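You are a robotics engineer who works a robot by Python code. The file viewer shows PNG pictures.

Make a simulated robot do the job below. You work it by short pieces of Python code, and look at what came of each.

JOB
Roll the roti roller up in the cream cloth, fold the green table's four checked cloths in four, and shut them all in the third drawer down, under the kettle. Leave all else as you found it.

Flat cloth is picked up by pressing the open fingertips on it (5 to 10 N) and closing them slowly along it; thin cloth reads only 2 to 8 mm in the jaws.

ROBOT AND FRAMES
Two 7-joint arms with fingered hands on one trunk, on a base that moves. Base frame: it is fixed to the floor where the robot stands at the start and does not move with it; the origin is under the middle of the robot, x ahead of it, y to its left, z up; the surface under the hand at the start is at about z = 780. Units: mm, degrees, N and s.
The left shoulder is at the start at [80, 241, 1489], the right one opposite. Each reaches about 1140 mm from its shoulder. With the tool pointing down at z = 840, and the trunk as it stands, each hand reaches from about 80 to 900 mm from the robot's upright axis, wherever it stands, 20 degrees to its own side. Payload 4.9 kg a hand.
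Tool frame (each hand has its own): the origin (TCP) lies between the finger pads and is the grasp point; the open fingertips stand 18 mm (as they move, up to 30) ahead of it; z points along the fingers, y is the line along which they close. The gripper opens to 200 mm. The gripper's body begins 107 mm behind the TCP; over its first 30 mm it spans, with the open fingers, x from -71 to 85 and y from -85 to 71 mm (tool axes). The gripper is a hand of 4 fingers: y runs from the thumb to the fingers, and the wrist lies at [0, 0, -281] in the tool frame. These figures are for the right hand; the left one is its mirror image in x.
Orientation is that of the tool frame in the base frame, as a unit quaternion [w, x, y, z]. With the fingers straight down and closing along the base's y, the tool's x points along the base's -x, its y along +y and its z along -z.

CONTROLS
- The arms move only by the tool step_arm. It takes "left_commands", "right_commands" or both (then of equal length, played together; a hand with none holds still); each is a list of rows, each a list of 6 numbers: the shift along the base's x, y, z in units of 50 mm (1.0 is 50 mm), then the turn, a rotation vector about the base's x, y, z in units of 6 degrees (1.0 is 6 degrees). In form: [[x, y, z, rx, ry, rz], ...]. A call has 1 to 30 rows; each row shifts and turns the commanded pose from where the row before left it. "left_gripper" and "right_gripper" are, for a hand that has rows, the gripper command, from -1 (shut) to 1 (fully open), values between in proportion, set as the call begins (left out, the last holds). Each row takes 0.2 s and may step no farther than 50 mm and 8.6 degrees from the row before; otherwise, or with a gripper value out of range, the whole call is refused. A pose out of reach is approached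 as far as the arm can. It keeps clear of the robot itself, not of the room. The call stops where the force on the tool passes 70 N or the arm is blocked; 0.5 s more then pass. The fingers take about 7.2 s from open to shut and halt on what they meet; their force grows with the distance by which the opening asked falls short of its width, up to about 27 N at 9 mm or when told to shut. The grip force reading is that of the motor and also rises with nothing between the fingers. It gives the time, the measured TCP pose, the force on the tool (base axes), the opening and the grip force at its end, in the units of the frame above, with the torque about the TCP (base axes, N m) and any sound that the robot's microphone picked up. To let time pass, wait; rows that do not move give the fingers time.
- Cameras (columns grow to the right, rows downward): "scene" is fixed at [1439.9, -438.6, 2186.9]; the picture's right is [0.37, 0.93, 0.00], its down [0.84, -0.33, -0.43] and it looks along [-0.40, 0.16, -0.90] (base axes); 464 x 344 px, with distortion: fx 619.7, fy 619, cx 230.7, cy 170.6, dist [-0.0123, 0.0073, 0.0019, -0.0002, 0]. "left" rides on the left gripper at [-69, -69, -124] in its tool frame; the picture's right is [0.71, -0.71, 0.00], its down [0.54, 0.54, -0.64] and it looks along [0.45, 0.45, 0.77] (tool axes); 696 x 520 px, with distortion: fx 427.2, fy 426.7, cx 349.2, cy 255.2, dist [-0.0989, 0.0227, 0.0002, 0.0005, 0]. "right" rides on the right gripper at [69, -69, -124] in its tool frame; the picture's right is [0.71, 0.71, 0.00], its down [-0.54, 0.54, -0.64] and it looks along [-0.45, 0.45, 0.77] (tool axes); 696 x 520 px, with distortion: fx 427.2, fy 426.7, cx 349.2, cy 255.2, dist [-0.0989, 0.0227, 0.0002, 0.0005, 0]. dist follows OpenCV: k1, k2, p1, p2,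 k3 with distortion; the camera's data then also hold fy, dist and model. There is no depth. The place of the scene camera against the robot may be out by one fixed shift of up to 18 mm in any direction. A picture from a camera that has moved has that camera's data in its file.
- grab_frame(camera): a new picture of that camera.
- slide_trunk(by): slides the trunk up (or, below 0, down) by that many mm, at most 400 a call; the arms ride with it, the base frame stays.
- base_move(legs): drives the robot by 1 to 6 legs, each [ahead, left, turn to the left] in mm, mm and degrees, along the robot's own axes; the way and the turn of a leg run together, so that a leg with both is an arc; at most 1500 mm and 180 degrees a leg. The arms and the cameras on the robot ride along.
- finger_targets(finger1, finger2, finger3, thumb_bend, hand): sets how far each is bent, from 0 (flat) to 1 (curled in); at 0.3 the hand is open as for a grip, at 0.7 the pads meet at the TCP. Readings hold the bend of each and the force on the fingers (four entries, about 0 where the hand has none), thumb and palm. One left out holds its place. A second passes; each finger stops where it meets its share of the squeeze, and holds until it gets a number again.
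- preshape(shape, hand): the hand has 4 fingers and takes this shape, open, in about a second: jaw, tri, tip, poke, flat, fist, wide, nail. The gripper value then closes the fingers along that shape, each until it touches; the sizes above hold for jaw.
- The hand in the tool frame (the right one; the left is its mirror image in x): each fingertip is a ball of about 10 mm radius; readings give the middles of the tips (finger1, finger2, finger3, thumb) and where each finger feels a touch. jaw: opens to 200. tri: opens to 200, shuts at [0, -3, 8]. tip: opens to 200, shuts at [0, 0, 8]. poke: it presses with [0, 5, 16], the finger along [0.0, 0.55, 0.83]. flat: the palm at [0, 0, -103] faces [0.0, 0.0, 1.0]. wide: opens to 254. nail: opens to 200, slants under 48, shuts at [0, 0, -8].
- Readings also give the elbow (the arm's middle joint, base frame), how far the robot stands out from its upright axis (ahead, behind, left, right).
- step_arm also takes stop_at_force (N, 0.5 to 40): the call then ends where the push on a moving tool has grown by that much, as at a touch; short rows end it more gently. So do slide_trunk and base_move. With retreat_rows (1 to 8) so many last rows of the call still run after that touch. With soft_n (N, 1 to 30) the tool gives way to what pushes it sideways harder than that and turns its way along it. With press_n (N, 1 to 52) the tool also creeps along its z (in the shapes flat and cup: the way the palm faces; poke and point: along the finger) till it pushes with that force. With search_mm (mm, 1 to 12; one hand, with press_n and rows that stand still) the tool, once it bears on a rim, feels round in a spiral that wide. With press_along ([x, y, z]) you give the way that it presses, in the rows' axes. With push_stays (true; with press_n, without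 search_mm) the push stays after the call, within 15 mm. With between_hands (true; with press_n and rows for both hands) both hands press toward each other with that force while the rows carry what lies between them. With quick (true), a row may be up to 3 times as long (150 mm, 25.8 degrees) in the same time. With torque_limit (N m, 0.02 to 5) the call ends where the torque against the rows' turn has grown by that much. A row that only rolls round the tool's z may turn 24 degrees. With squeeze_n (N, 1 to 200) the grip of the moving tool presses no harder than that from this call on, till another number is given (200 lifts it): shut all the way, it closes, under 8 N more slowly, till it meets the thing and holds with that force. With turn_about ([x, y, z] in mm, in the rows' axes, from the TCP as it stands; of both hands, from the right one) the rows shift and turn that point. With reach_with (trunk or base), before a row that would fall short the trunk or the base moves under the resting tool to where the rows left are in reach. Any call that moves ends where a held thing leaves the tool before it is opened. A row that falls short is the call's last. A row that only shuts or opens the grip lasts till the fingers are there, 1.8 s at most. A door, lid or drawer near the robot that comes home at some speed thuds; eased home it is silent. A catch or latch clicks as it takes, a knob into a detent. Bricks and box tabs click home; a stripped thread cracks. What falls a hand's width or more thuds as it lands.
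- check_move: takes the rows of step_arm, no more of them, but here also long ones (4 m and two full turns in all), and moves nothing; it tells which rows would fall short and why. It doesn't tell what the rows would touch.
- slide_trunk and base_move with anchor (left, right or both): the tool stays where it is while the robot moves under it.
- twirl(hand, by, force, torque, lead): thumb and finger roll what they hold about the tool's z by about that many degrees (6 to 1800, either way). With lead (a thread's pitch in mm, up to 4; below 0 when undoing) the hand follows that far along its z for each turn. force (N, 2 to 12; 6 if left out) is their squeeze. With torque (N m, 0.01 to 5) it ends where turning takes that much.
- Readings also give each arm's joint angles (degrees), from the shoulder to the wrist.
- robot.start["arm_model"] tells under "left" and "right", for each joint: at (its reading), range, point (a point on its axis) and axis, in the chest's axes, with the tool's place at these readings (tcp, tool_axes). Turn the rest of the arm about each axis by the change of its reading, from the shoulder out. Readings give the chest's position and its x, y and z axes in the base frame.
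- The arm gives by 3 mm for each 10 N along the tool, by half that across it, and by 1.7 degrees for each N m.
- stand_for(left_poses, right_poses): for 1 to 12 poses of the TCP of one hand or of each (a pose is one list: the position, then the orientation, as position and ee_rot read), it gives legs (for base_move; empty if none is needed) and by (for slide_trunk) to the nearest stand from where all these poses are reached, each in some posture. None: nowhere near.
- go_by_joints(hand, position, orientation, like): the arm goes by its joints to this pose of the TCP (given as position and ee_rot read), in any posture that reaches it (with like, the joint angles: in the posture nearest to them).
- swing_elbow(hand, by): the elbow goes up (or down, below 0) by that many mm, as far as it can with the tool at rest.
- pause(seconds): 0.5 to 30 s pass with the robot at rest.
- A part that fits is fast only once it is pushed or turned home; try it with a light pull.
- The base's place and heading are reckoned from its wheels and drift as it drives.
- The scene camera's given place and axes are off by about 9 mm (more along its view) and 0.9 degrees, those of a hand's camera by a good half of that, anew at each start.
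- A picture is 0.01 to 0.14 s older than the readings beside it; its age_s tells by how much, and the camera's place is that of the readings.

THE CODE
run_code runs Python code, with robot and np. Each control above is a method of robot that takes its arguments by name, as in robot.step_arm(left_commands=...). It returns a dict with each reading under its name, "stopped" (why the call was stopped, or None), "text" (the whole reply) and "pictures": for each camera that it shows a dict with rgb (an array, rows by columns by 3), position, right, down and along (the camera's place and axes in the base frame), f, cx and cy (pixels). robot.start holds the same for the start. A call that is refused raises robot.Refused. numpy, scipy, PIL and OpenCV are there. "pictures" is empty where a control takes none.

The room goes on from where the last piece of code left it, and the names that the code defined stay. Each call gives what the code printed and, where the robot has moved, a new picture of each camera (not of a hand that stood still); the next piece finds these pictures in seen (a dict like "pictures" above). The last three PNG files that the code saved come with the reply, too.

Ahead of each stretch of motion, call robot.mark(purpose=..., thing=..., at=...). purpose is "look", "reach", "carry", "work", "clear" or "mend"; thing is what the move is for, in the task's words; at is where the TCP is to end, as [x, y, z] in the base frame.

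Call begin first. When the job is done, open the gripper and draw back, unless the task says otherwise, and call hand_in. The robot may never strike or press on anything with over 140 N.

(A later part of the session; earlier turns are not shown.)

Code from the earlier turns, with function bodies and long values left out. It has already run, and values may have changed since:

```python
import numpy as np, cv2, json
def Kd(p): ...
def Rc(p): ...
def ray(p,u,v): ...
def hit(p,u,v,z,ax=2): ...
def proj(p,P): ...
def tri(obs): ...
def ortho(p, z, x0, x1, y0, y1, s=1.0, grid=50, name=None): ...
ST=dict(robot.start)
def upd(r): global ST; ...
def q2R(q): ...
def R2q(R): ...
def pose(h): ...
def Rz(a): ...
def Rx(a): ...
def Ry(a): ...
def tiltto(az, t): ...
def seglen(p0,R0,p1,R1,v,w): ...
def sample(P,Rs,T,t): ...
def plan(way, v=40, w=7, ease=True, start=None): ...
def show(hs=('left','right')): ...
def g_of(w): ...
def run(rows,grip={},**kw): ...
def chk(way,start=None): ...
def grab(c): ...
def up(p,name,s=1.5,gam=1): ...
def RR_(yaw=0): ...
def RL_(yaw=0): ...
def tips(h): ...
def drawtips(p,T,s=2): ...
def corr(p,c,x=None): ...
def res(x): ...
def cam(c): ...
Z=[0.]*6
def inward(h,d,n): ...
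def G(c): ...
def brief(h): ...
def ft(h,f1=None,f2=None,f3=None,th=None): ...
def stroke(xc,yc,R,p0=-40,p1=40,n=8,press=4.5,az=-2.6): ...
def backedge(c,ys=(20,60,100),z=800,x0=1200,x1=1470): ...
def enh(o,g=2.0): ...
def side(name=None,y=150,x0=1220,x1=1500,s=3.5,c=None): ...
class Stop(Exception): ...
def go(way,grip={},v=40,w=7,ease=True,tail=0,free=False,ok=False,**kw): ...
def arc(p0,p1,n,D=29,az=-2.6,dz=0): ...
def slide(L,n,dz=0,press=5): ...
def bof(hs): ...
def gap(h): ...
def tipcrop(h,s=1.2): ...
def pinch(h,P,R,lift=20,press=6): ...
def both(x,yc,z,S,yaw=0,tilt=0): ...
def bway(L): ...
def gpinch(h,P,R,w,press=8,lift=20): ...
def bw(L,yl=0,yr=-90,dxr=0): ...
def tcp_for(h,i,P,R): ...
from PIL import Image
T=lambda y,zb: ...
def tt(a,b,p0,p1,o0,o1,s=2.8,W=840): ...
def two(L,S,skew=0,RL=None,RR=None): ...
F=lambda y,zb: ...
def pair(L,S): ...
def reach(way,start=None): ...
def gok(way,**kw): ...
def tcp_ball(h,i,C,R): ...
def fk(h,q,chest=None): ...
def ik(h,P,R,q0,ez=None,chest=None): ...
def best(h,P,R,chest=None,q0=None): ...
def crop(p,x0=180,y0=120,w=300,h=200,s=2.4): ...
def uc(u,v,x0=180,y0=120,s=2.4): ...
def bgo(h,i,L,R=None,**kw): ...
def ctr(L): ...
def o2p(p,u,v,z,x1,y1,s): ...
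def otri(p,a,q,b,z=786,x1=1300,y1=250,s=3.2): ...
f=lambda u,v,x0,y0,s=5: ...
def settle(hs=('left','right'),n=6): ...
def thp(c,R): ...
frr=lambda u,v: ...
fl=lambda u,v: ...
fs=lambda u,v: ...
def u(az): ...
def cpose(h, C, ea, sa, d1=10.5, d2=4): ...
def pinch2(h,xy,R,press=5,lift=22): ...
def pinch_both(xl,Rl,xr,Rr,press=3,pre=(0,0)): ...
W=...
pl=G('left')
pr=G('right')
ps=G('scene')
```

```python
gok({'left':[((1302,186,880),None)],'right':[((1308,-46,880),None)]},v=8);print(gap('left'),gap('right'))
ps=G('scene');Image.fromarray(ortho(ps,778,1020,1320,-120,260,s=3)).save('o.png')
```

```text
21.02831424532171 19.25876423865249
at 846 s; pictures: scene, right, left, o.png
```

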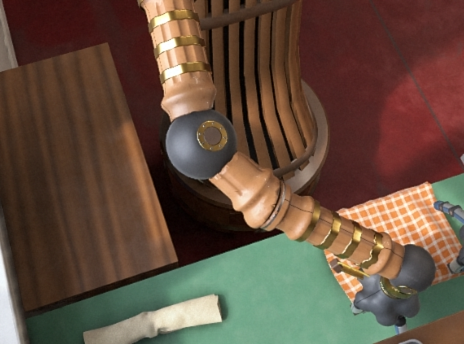

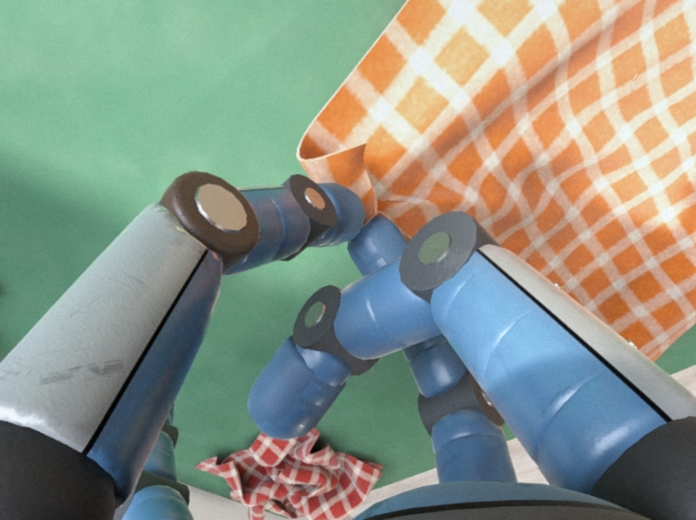

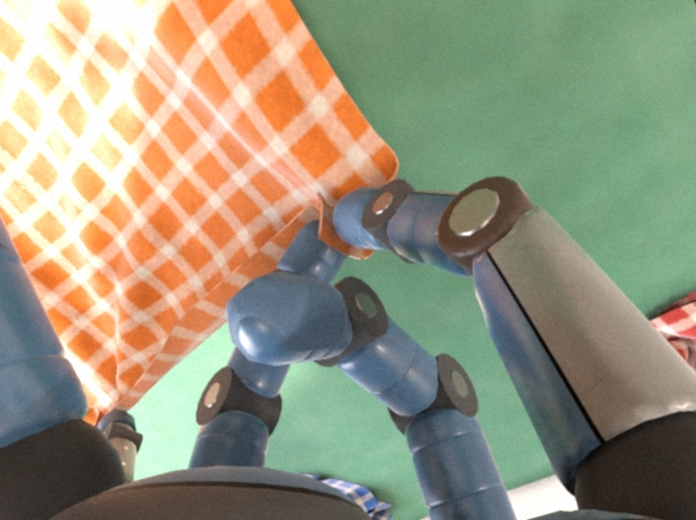

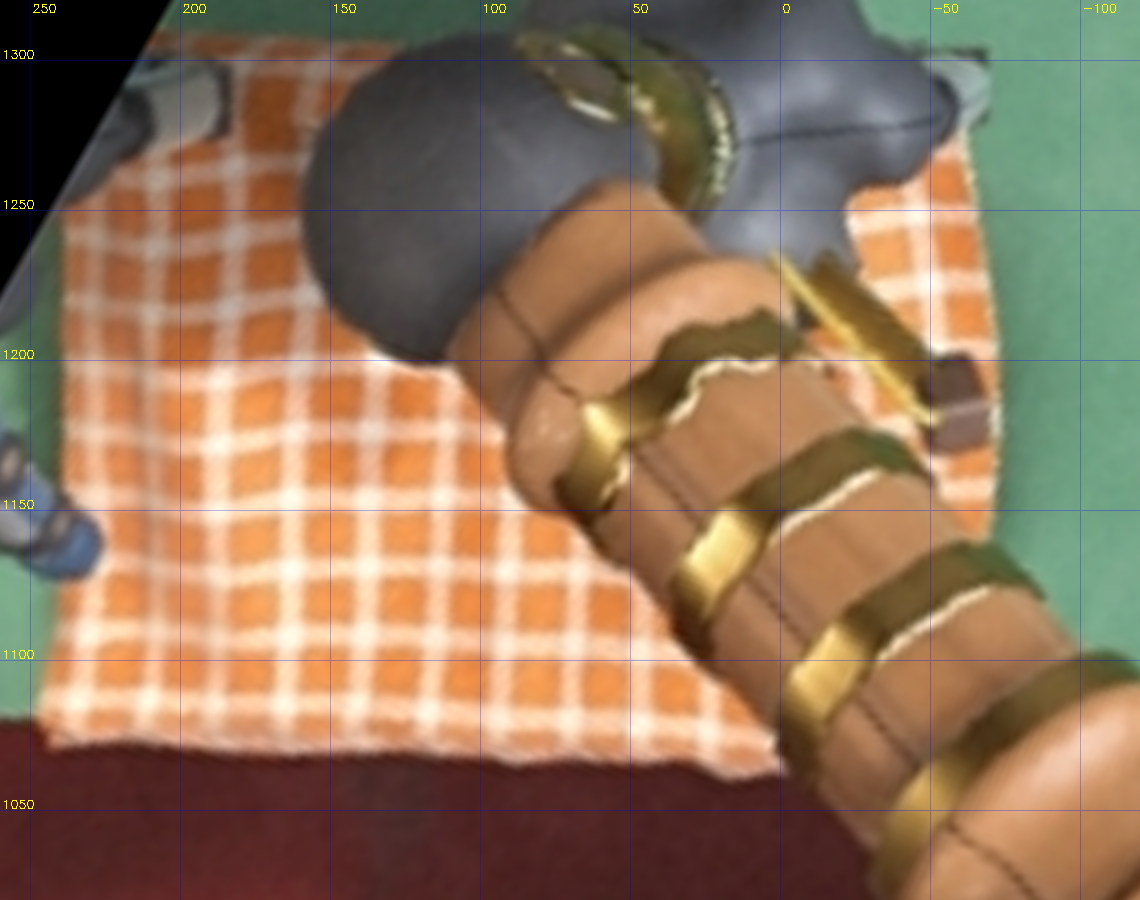

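```python
gok({'left':[((1315,186,876),None)],'right':[((1318,-46,876),None)]},v=6);print(gap('left'),gap('right'))
ps=G('scene');Image.fromarray(ortho(ps,779,1020,1220,-40,270,s=4,grid=20)).save('o.png')
```

```text
21.02831424532171 19.25876423865249
at 847 s; pictures: scene, right, left, o.png
```

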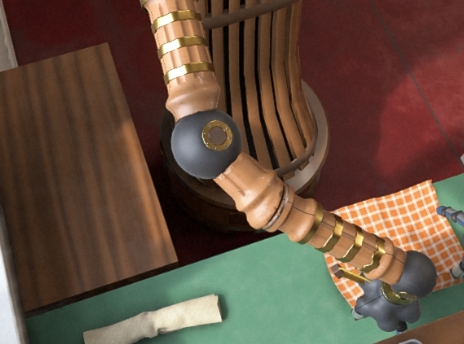

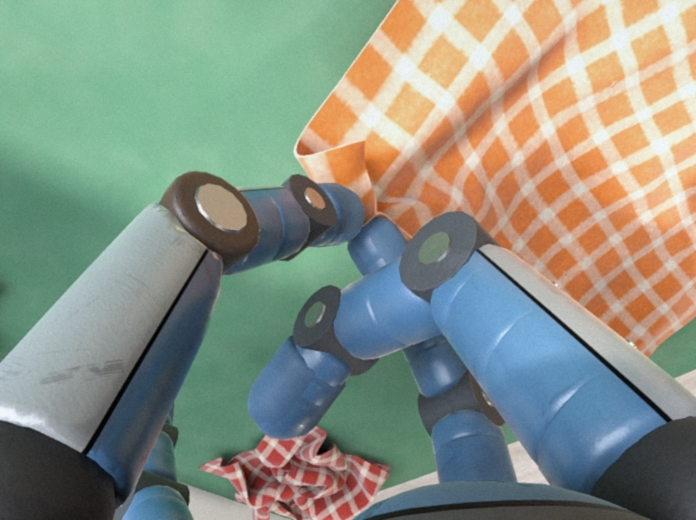

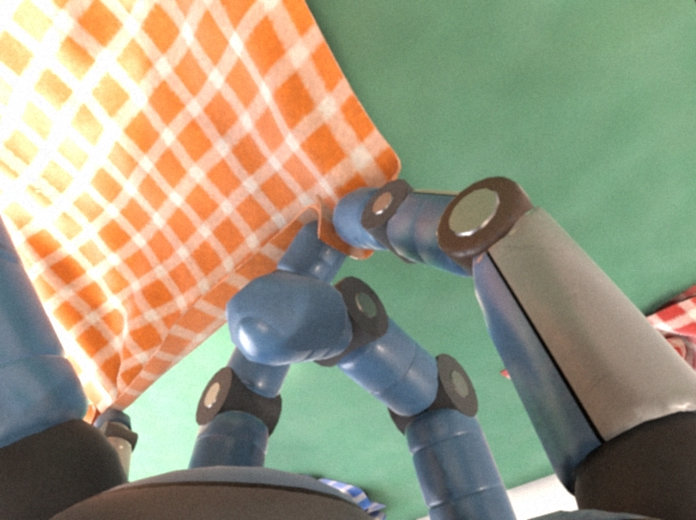

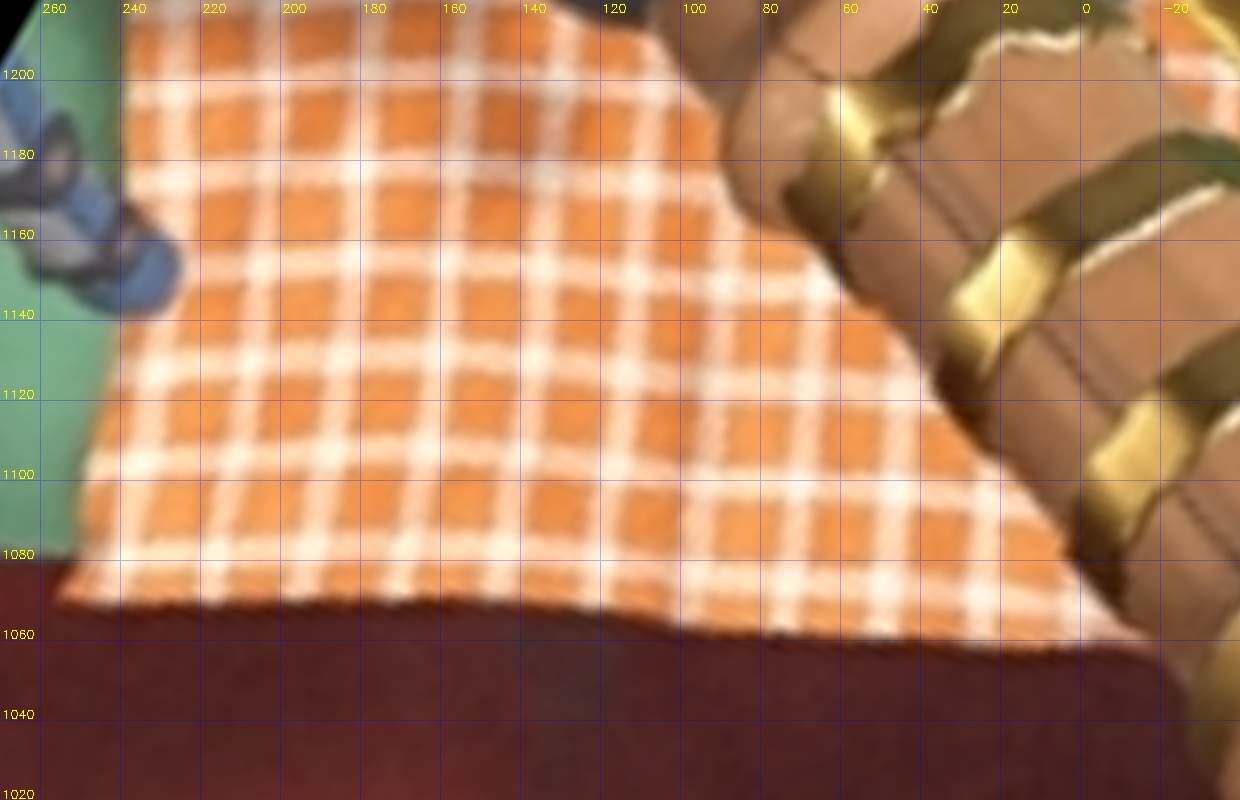

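```python
robot.mark(purpose='work',thing='orange checked cloth',at=[1085,196,815])
L=[(1285,888,72),(1222,902,76),(1152,876,80),(1108,842,82)]
gok({'left':[((x+4,y+116,z),None) for x,z,y in L],'right':[((x-4,y-116,z),None) for x,z,y in L]},v=18);print(gap('left'),gap('right'))
ps=G('scene');pl=G('left');pr=G('right')
Image.fromarray(np.hstack([ortho(pl,781,1030,1230,130,290,s=4.5,grid=20),ortho(pr,781,1030,1230,-120,40,s=4.5,grid=20)])).save('o.png')
```

```text
21.02831424532171 19.25876423865249
at 851 s; pictures: scene, right, left, o.png
```

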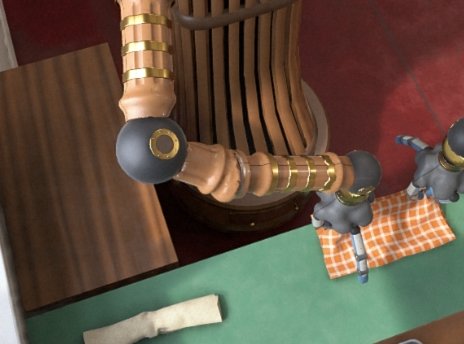

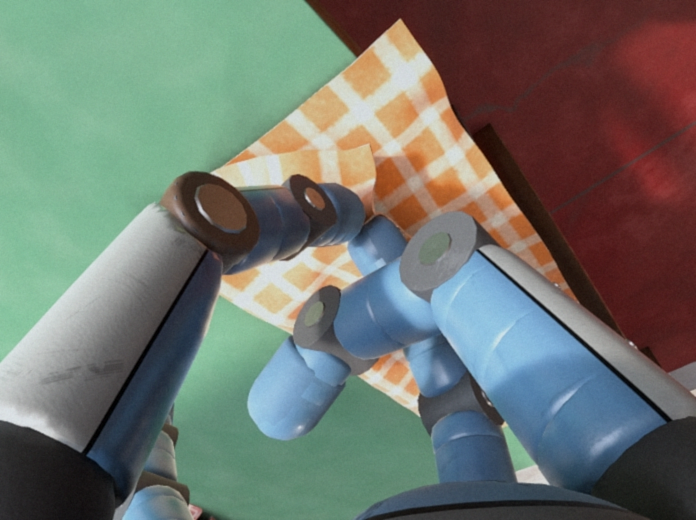

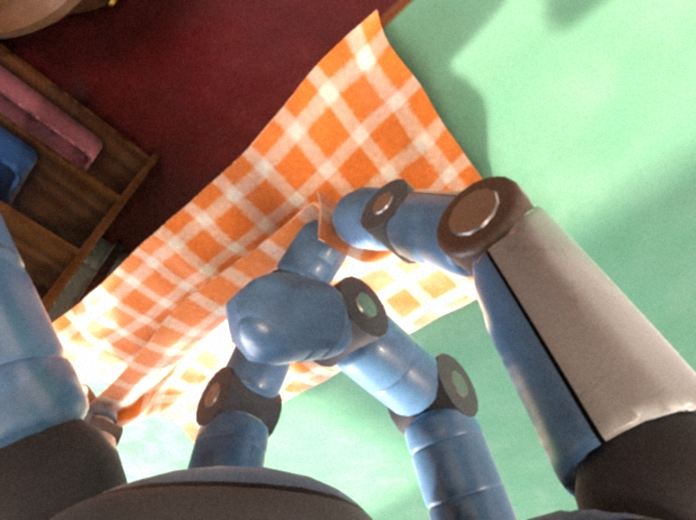

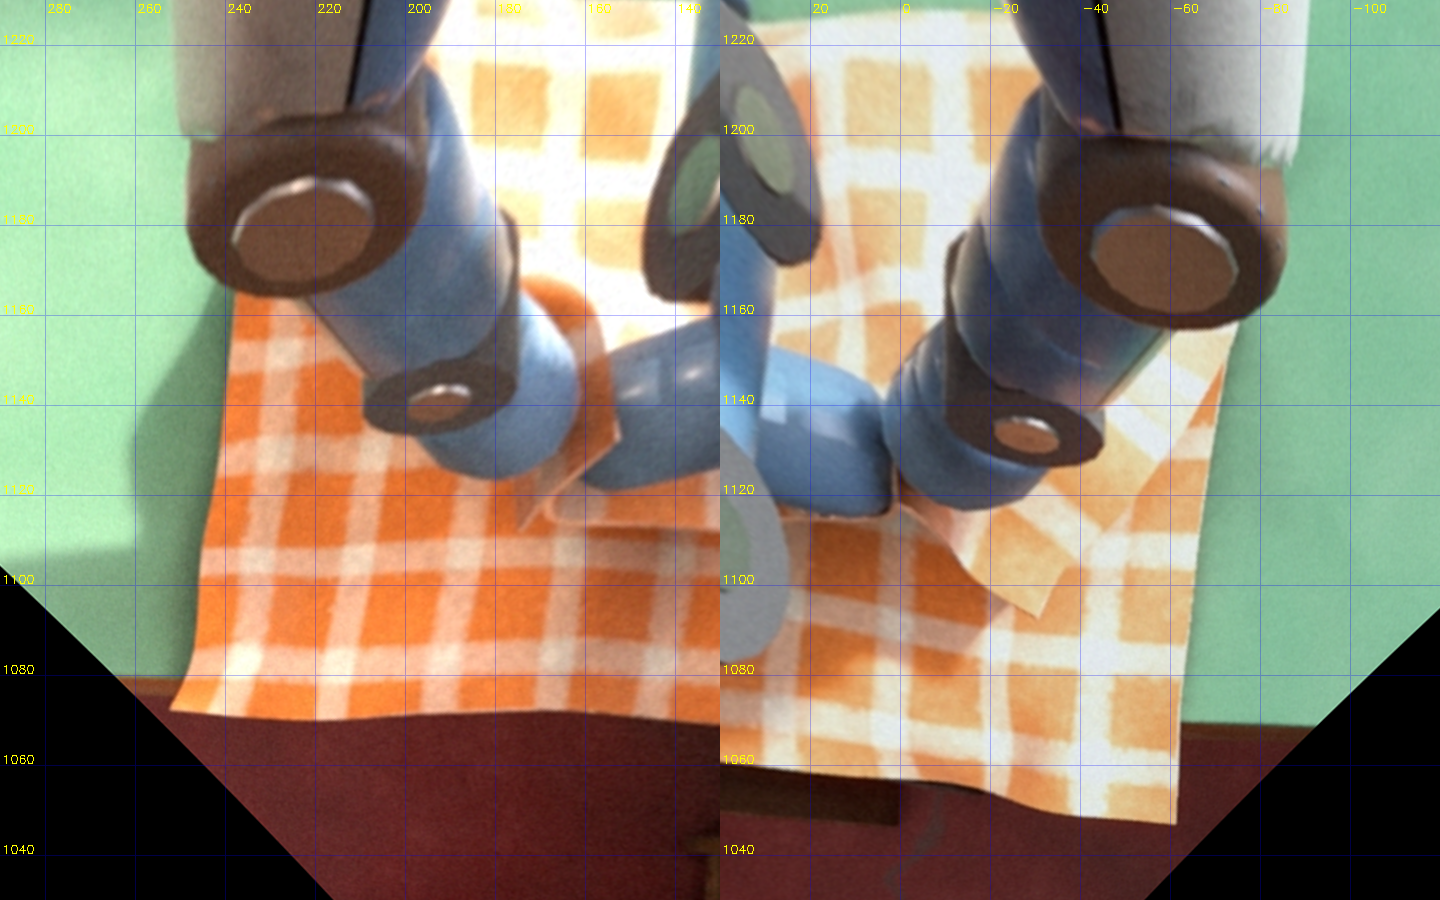

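```python
gok({'left':[((1092,203,822),None),((1082,206,808),None),((1082,206,801.5),None)],'right':[((1080,-24,822),RR_(-4)),((1066,-19,808),RR_(-8)),((1066,-19,801.5),None)]},v=9)
brief('left');brief('right');fr=[np.vstack([crop(G(h),170,20,360,280,s=1.5) for h in ('left','right')])]
ft('left',None,None,None,.56);ft('right',None,None,None,.56);fr.append(np.vstack([crop(G(h),170,20,360,280,s=1.5) for h in ('left','right')]))
ft('left',None,.68,None,None);ft('right',None,.68,None,None)
robot.mark(purpose='clear',thing='orange checked cloth',at=[1082,206,835])
gok({'left':[((1082,206,835),None)],'right':[((1066,-19,835),None)]},v=12);fr.append(np.vstack([crop(G(h),170,20,360,280,s=1.5) for h in ('left','right')]))
Image.fromarray(np.hstack(fr)).save('l.png')
ps=G('scene');Image.fromarray(ortho(ps,783,1020,1270,-100,280,s=3)).save('o.png')
```

```text
left 852.4 [1082.9, 206.5, 801.8] F [-0.3, -1.3, -0.7] w 125.6 g 0.0 b [0.03, 0.69, 1.0, 0.71] tips [[-140.3, -9.3], [14.5, 7.7], [-25.8, -56.1], [-6.2, 4.8]] 
right 852.4 [1066.1, -19.0, 802.5] F [0.0, -0.1, 1.3] w 52.6 g 0.0 b [1.0, 0.69, 0.01, 0.71] tips [[-26.4, -56.9], [14.1, 7.4], [-140.5, -9.8], [-5.0, 5.0]] 
left 853.7 [1082.2, 206.4, 801.5] F [-0.4, -1.3, -0.7] w 132.5 g 0.1 b [0.03, 0.77, 1.0, 0.57] tips [[-140.3, -9.3], [-4.8, -3.4], [-25.8, -56.1], [-43.1, 8.0]] 
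right 855.0 [1065.6, -19.1, 802.1] F [0.2, 0.4, 0.8] w 67.0 g 0.0 b [1.0, 0.77, 0.01, 0.57] tips [[-26.4, -56.9], [-5.6, -3.9], [-140.5, -9.8], [-43.0, 8.3]] 
left 855.9 [1082.3, 206.3, 801.6] F [-0.4, -1.2, -0.5] w 132.5 g 0.1 b [0.03, 0.69, 1.0, 0.56] tips [[-140.3, -9.3], [13.9, 8.6], [-25.8, -56.1], [-44.2, 6.6]] 
right 857.1 [1065.5, -19.1, 802.1] F [0.0, 0.8, 0.3] w 67.7 g 0.0 b [1.0, 0.68, 0.01, 0.56] tips [[-26.4, -56.9], [13.9, 8.3], [-140.5, -9.8], [-43.7, 8.4]]
at 859 s; pictures: scene, right, left, l.png, o.png
```

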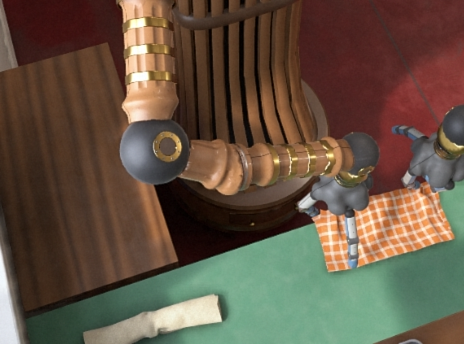

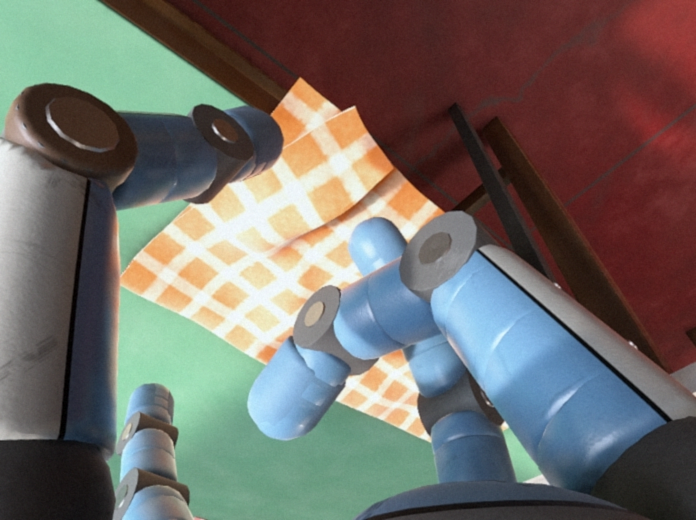

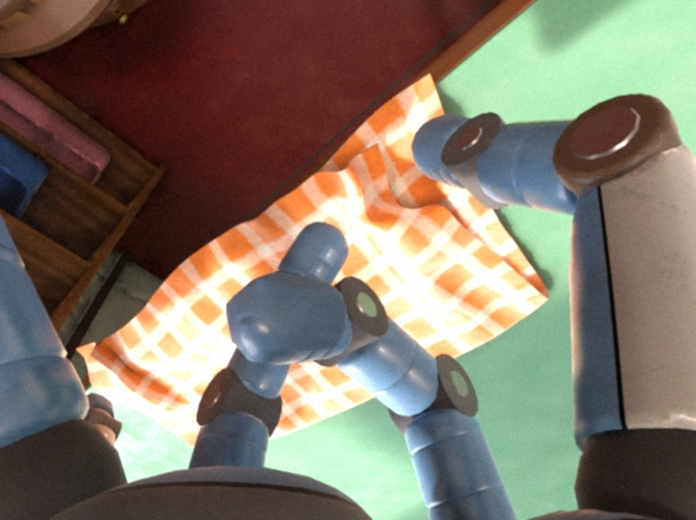

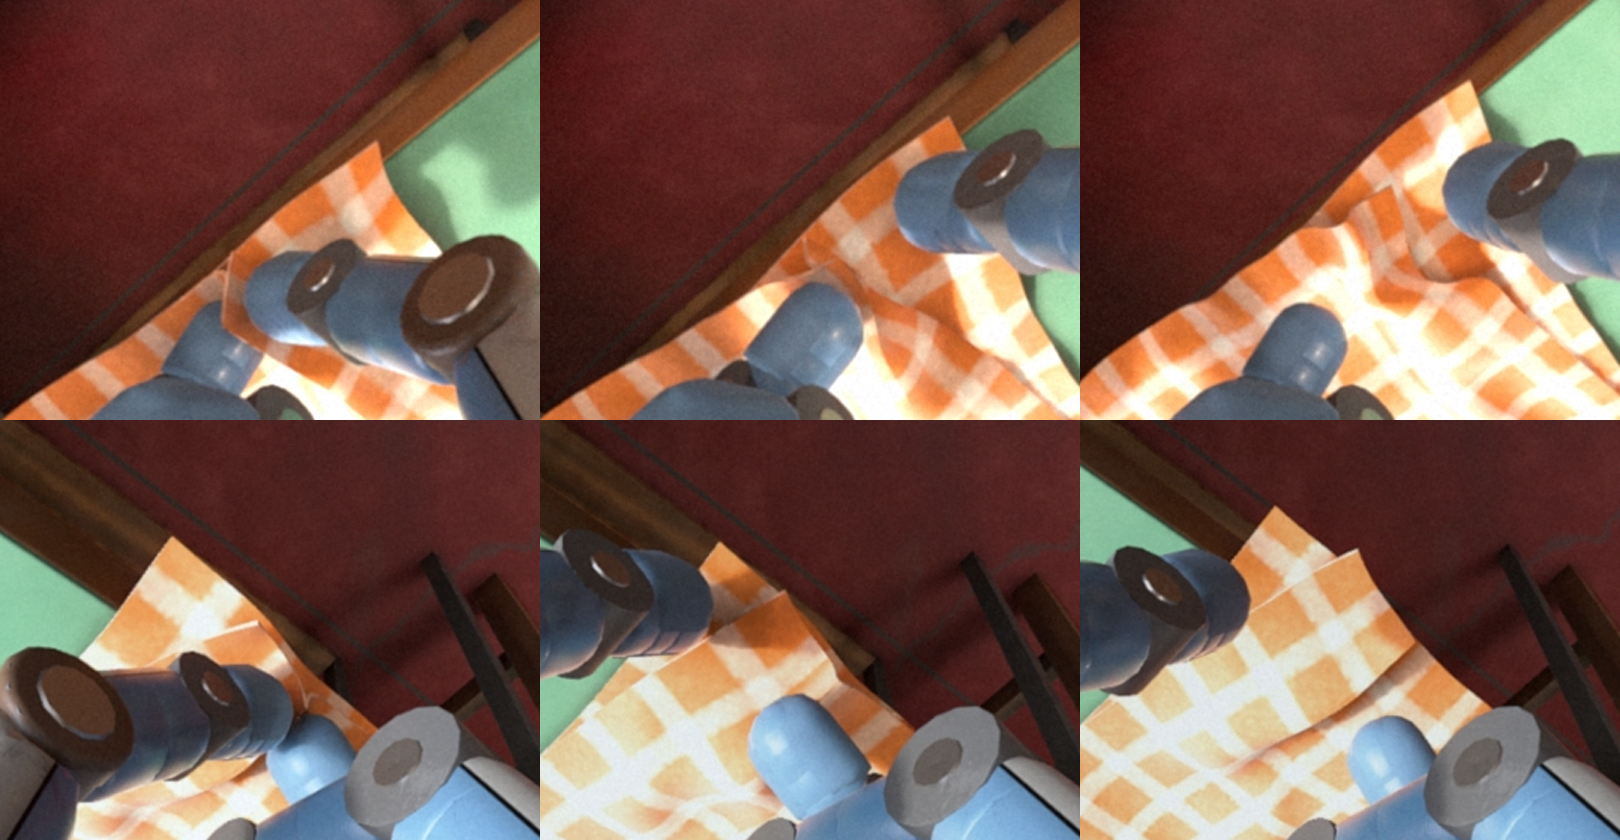

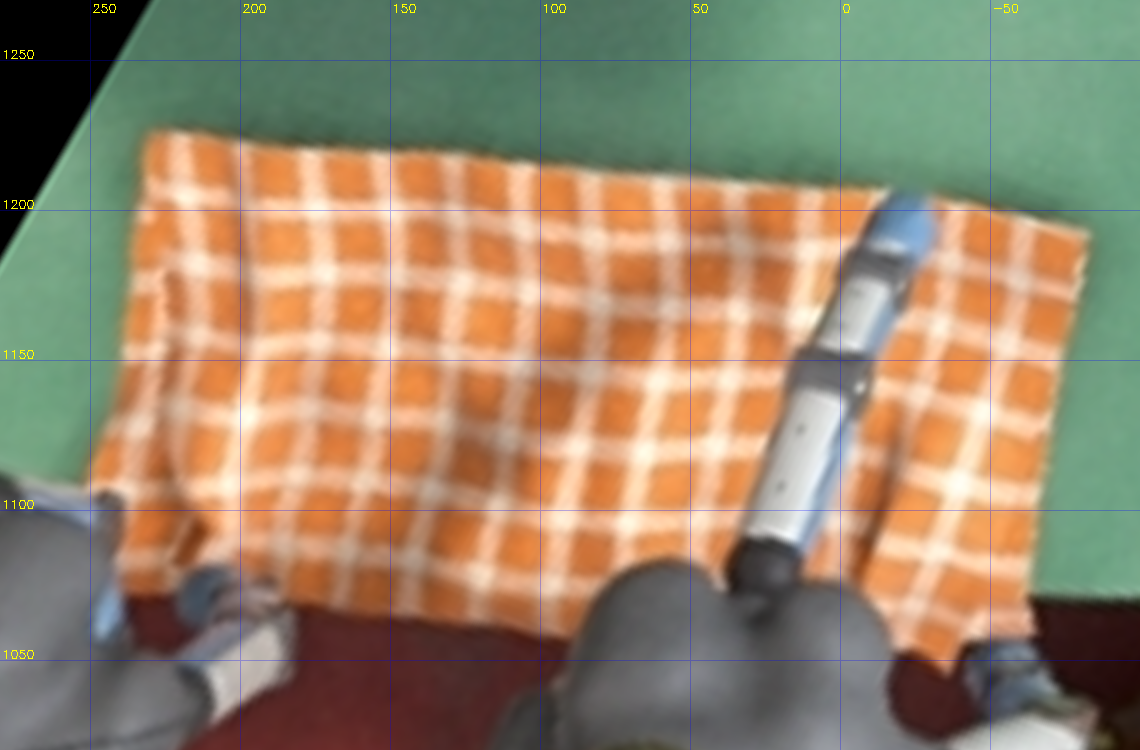

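```python
pl=G('left');pr=G('right')
Image.fromarray(np.hstack([ortho(pl,785,1030,1190,130,290,s=4.8,grid=20),ortho(pr,784,1030,1190,-120,40,s=4.8,grid=20)])).save('o.png')
```

```text
at 859 s; pictures: o.png
```

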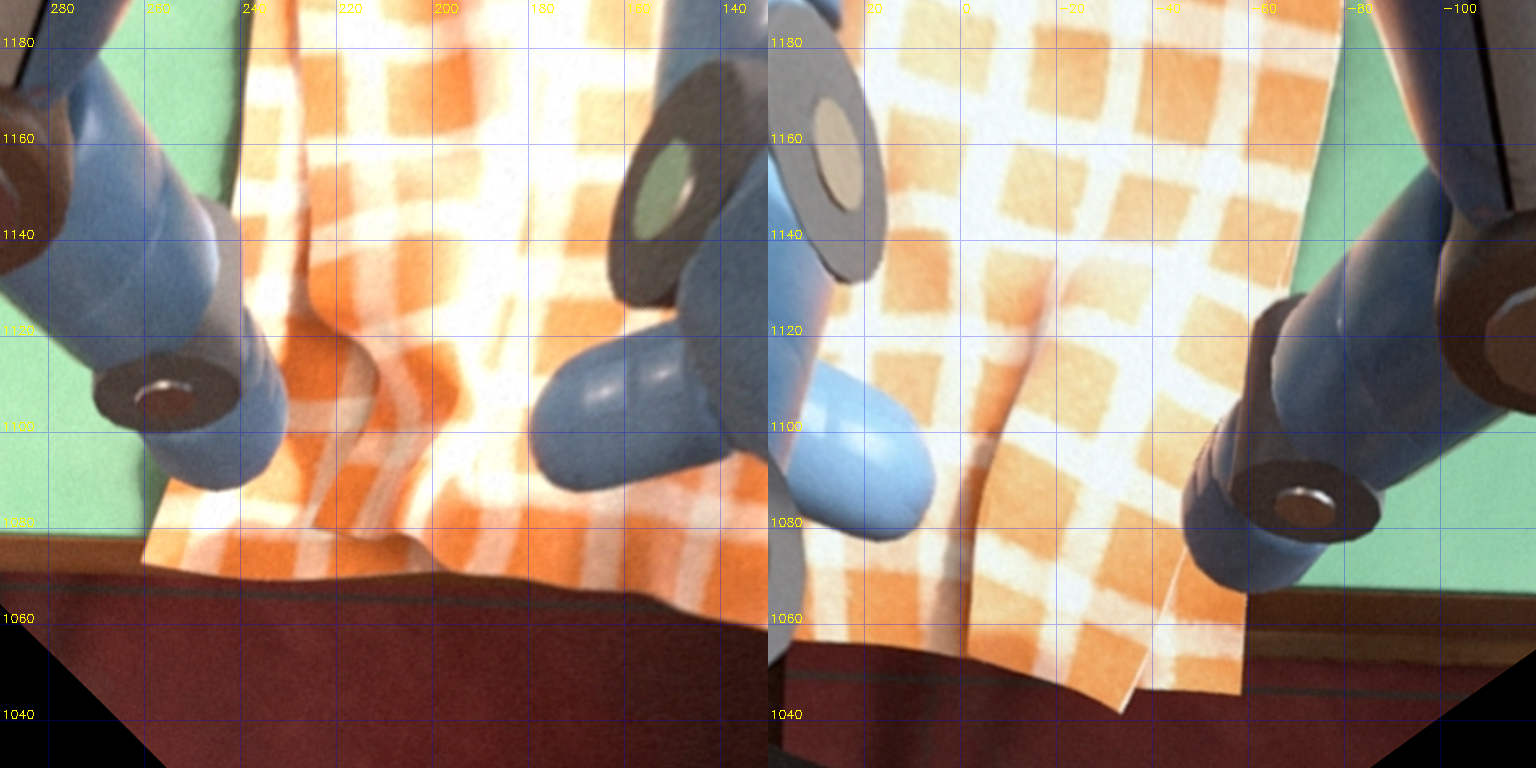

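```python
robot.mark(purpose='work',thing='orange checked cloth',at=[1087,203,810])
Rl=tiltto(-90,10)*RL_(0);Rr=tiltto(90,10)*RR_(-8)
B=lambda h,c,R:(tcp_ball(h,3,c,R),R)
gok({'left':[B('left',(1091,212,812),Rl),B('left',(1091,214,793),Rl)],'right':[B('right',(1079,-34,812),Rr),B('right',(1079,-36,793),Rr)]},v=11)
run({'left':[Z]*2,'right':[Z]*2},press_n=2,press_along=[0,0,-1]);brief('left');brief('right');fr=[np.vstack([crop(G(h),170,20,360,280,s=1.5) for h in ('left','right')])]
run({'left':[[-.8/50,6/50,0,0,0,0]]*5,'right':[[0,-3.6/50,0,0,0,0]]*5},press_n=2,press_along=[0,0,-1]);brief('left');brief('right');fr.append(np.vstack([crop(G(h),170,20,360,280,s=1.5) for h in ('left','right')]))
gok({h:[(pose(h)[0]+[0,0,28],None)] for h in ('left','right')},v=12);fr.append(np.vstack([crop(G(h),170,20,360,280,s=1.5) for h in ('left','right')]))
Image.fromarray(np.hstack(fr)).save('l.png')
pl=G('left');pr=G('right')
Image.fromarray(np.hstack([ortho(pl,783,1030,1190,130,290,s=4.8,grid=20),ortho(pr,783,1030,1190,-120,40,s=4.8,grid=20)])).save('o.png')
```

```text
left 861.6 [1091.8, 170.8, 808.4] F [-0.4, 0.3, 0.8] w 132.8 g 0.1 b [0.03, 0.68, 1.0, 0.56] tips [[-140.3, -9.3], [13.9, 8.6], [-25.8, -56.1], [-43.6, 8.0]] 
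right 861.6 [1085.9, 5.2, 808.4] F [-0.3, -0.5, 2.5] w 68.0 g 0.1 b [1.0, 0.68, 0.01, 0.56] tips [[-26.4, -56.9], [14.9, 8.1], [-140.5, -9.8], [-43.7, 8.4]] 
left 863.0 [1087.5, 200.5, 807.4] F [-0.1, -2.7, 1.9] w 132.1 g 0.1 b [0.03, 0.68, 1.0, 0.56] tips [[-140.3, -9.3], [13.9, 8.6], [-25.8, -56.1], [-42.1, 7.2]] 
right 863.0 [1086.1, -12.9, 808.0] F [-0.8, 2.3, 1.4] w 67.0 g 0.1 b [1.0, 0.68, 0.01, 0.56] tips [[-26.4, -56.9], [14.9, 8.1], [-140.5, -9.8], [-42.9, 8.5]]
at 864 s; pictures: scene, right, left, l.png, o.png
```

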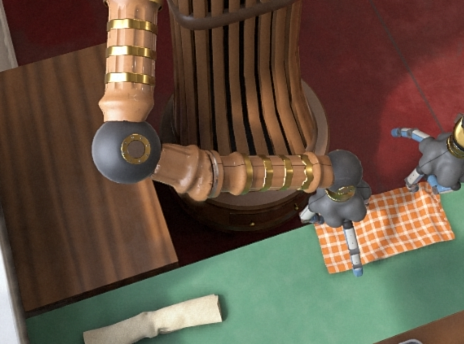

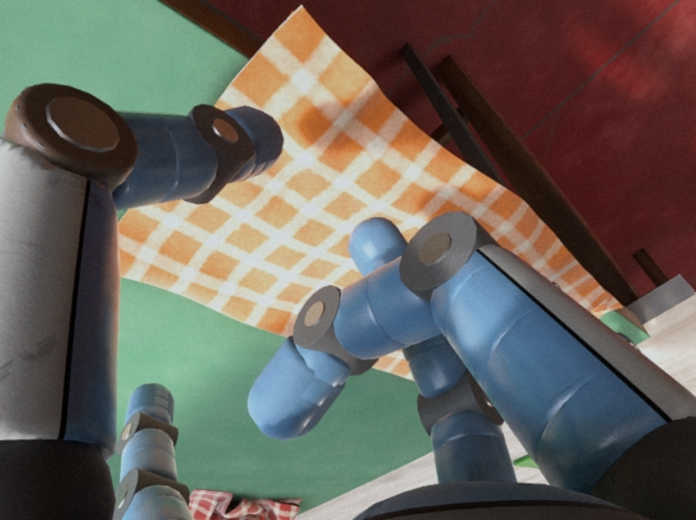

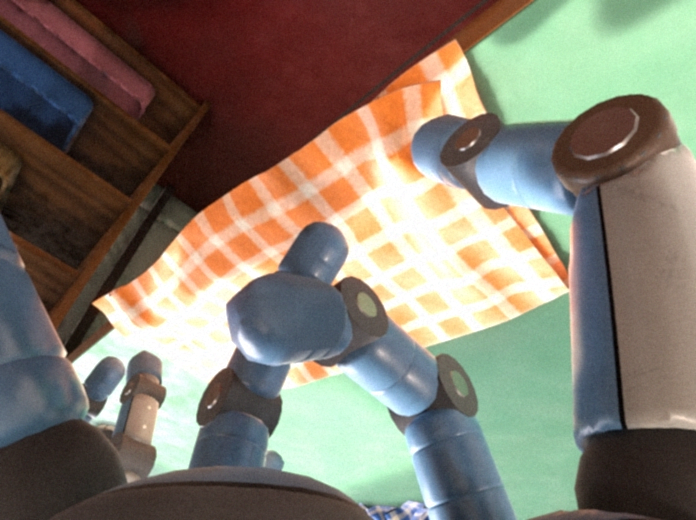

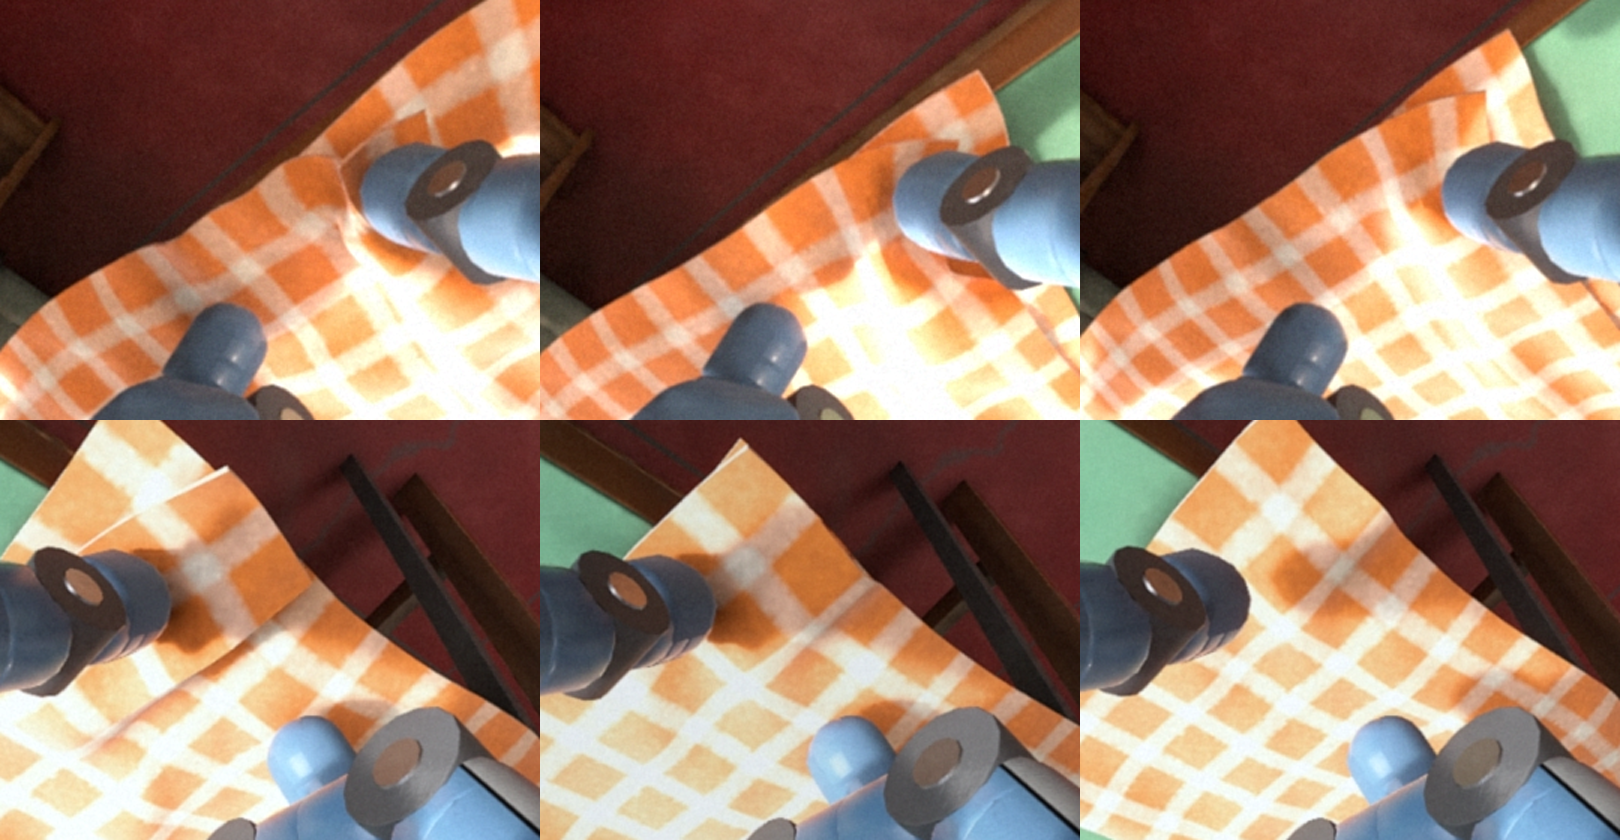

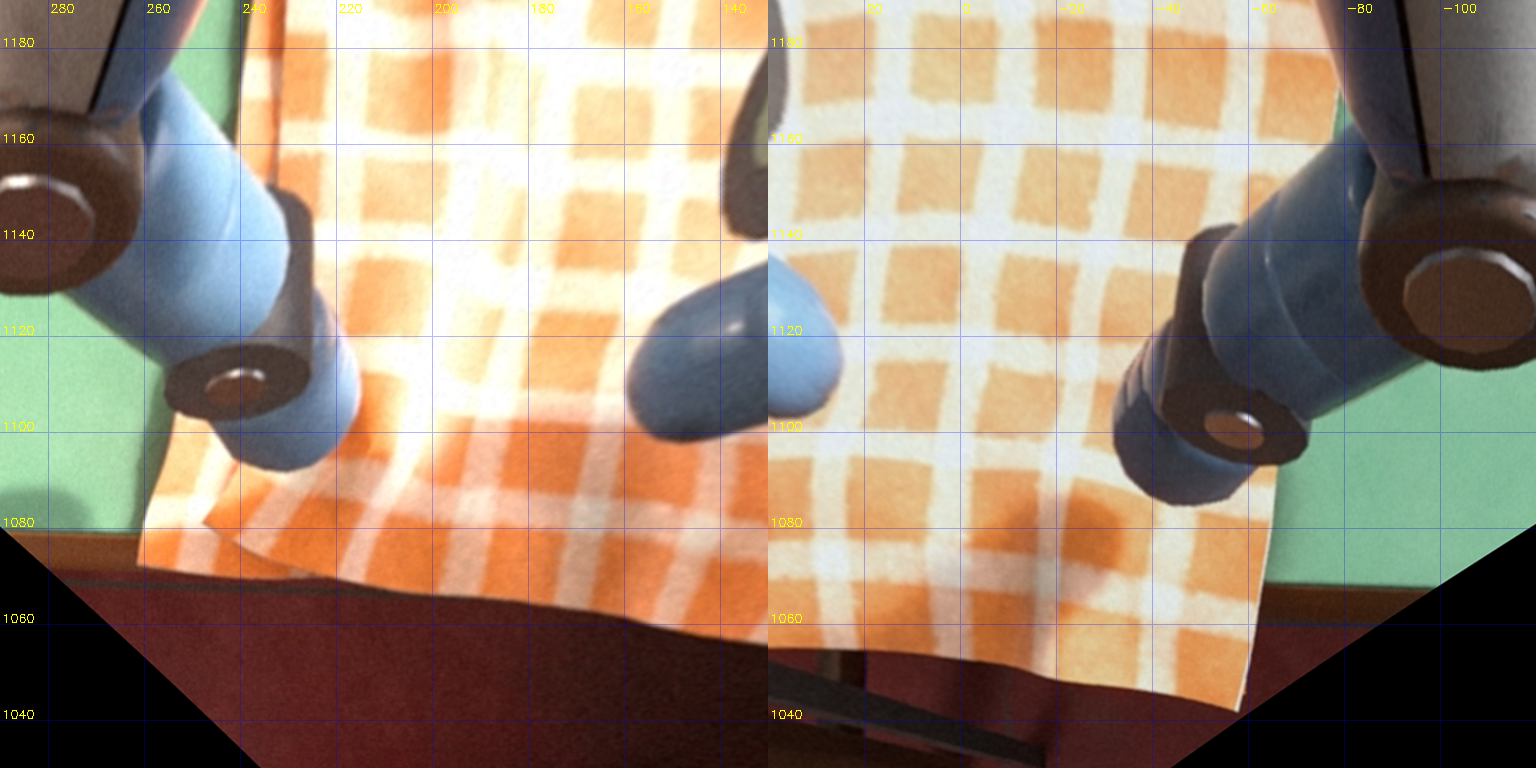

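```python
robot.mark(purpose='reach',thing='orange checked cloth',at=[1085,232,790])
ft('left',None,.68,None,.625);ft('right',None,.625,None,.68)
THo=np.array([0,-26.5,6.8])
def thq(c,R,o=None): return (np.array(c,float)-R.apply(THo if o is None else o),R)
def RLs(az,t): return tiltto(az,t)*RL_(-90-az)
W={'left':[thq((1060,246,812),RLs(-62,25)),thq((1050,250,782),RLs(-35,42))],'right':[((1170,30,870),tiltto(150,8)*RR_(-30)),((1265,95,875),tiltto(200,8)*RR_(-55))]}
gok(W,v=24,w=7);brief('left');print(ST['left_joint angles'])
pB=G('left')
gok({'left':[thq((1058,246,768),RLs(-35,42)),thq((1068,243,768),RLs(-35,42))]},v=8);brief('left');print(tips('left').round(1),ST['left_finger forces'])
pC=G('left');Image.fromarray(np.hstack([crop(pB,220,110),crop(pC,220,110)])).save('l.png')
ps=G('scene');Image.fromarray(ortho(ps,783,1020,1270,-100,280,s=3)).save('o.png')
```

```text
left 865.5 [1087.6, 200.2, 834.3] F [-1.2, -1.3, -0.4] w 128.9 g 0.1 b [0.03, 0.68, 1.0, 0.62] tips [[-140.3, -9.3], [13.9, 8.6], [-25.8, -56.1], [-27.8, 6.8]] 
right 866.8 [1086.0, -12.9, 835.4] F [-0.3, 0.2, -1.6] w 56.5 g 0.1 b [1.0, 0.62, 0.01, 0.7] tips [[-26.4, -56.9], [29.3, 7.5], [-140.5, -9.8], [-14.6, 7.7]] 
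left 870.2 [1063.0, 242.1, 805.3] F [-0.9, -1.3, -0.9] w 128.5 g 0.1 b [0.03, 0.68, 1.0, 0.63] tips [[-140.3, -9.3], [13.9, 8.6], [-25.8, -56.1], [-27.2, 5.5]] 
[98.6, 52.8, -134.9, 113.3, 30.7, -32.0, 7.2]
left 871.5 [1080.1, 234.4, 790.3] F [-0.3, -0.3, -0.6] w 128.5 g 0.0 b [0.03, 0.68, 1.0, 0.63] tips [[-140.3, -9.3], [13.9, 8.6], [-25.8, -56.1], [-27.2, 5.5]] 
[[ 994.7  122.9  797.1]
 [1093.1  224.9  793.2]
 [1034.6  234.7  832. ]
 [1066.7  244.1  768. ]] [0.0, 0.1, 0.0, 0.0, 0.0, 0.0]
at 872 s; pictures: scene, right, left, l.png, o.png
```

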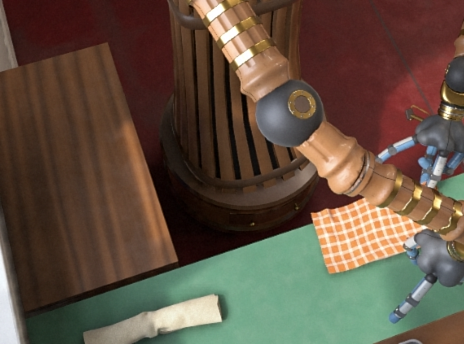

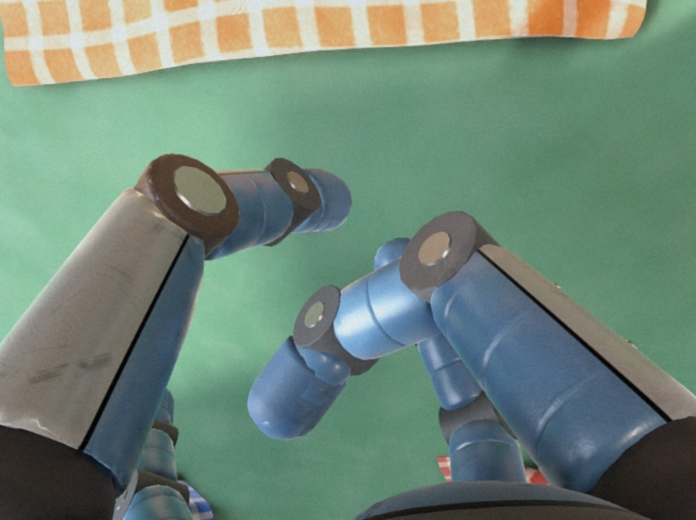

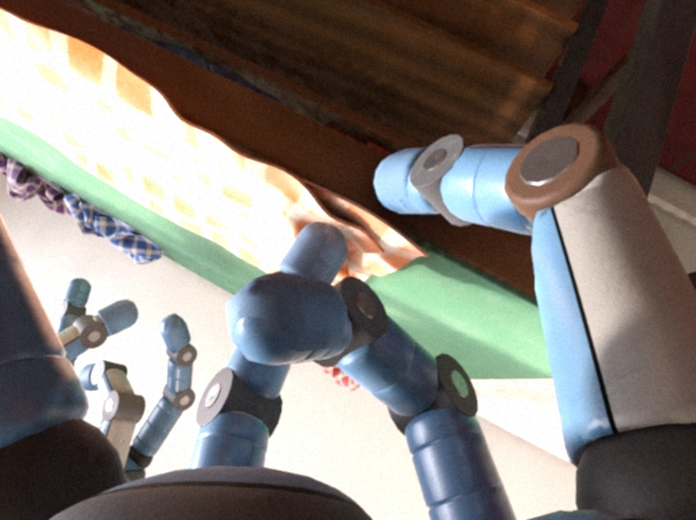

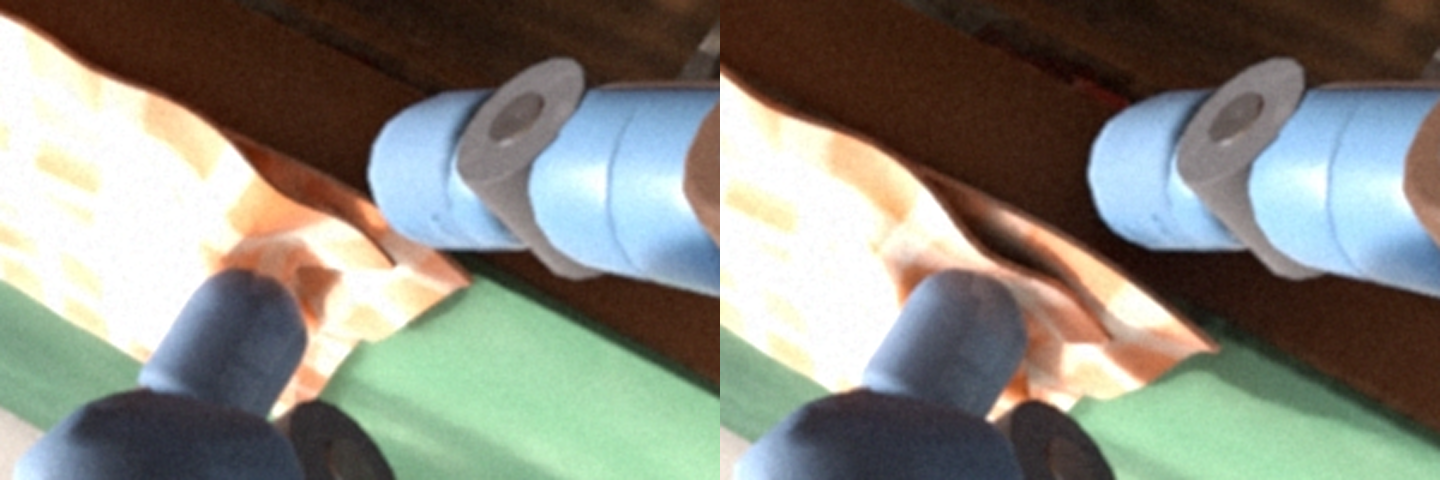

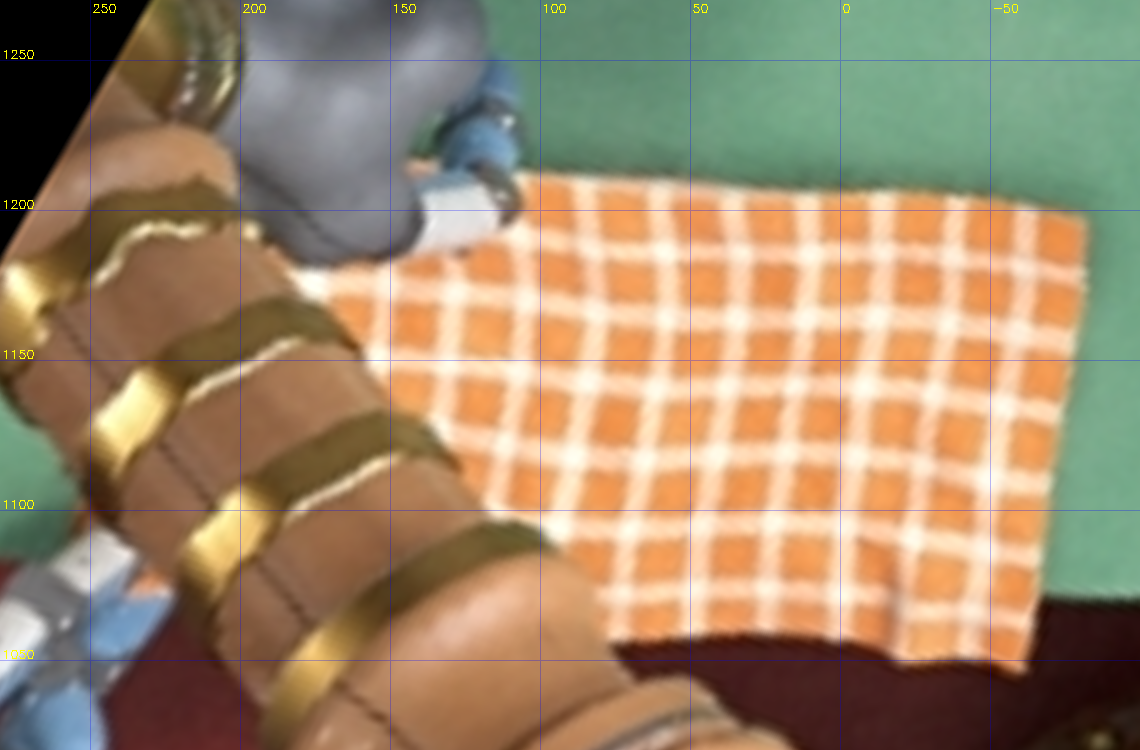

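```python
c2=lambda u,v:uc(u,v,220,110)
print(tri([(pB,*c2(472,287)),(pC,*c2(500,348))]),tri([(pB,*c2(395,267)),(pC,*c2(392,338))]))
for p,pts in ((pB,((472,287),(370,200),(225,130))),(pC,((500,348),(370,250),(215,170)))):
    print([hit(p,*c2(*a),781.5)[:2].round() for a in pts],p['position'])
print('edge',[hit(pC,*c2(*a),780.5)[:2].round() for a in ((520,322),(715,435))],[hit(pB,*c2(*a),780.5)[:2].round() for a in ((480,265),(715,392))])
```

```text
(array([1085. ,  262.2,  780.4]), array([0.4, 0.4])) (array([1061.2,  249. ,  794.1]), array([1.2, 1.2]))
[array([1083.,  262.]), array([1069.,  240.]), array([1070.,  213.])] [915.3 262.1 852.5]
[array([1081.,  262.]), array([1069.,  239.]), array([1068.,  213.])] [932.4 254.4 837.5]
edge [array([1071.,  263.]), array([1076.,  296.])] [array([1075.,  261.]), array([1079.,  307.])]
at 872 s; pictures: none, as the robot has not moved
```

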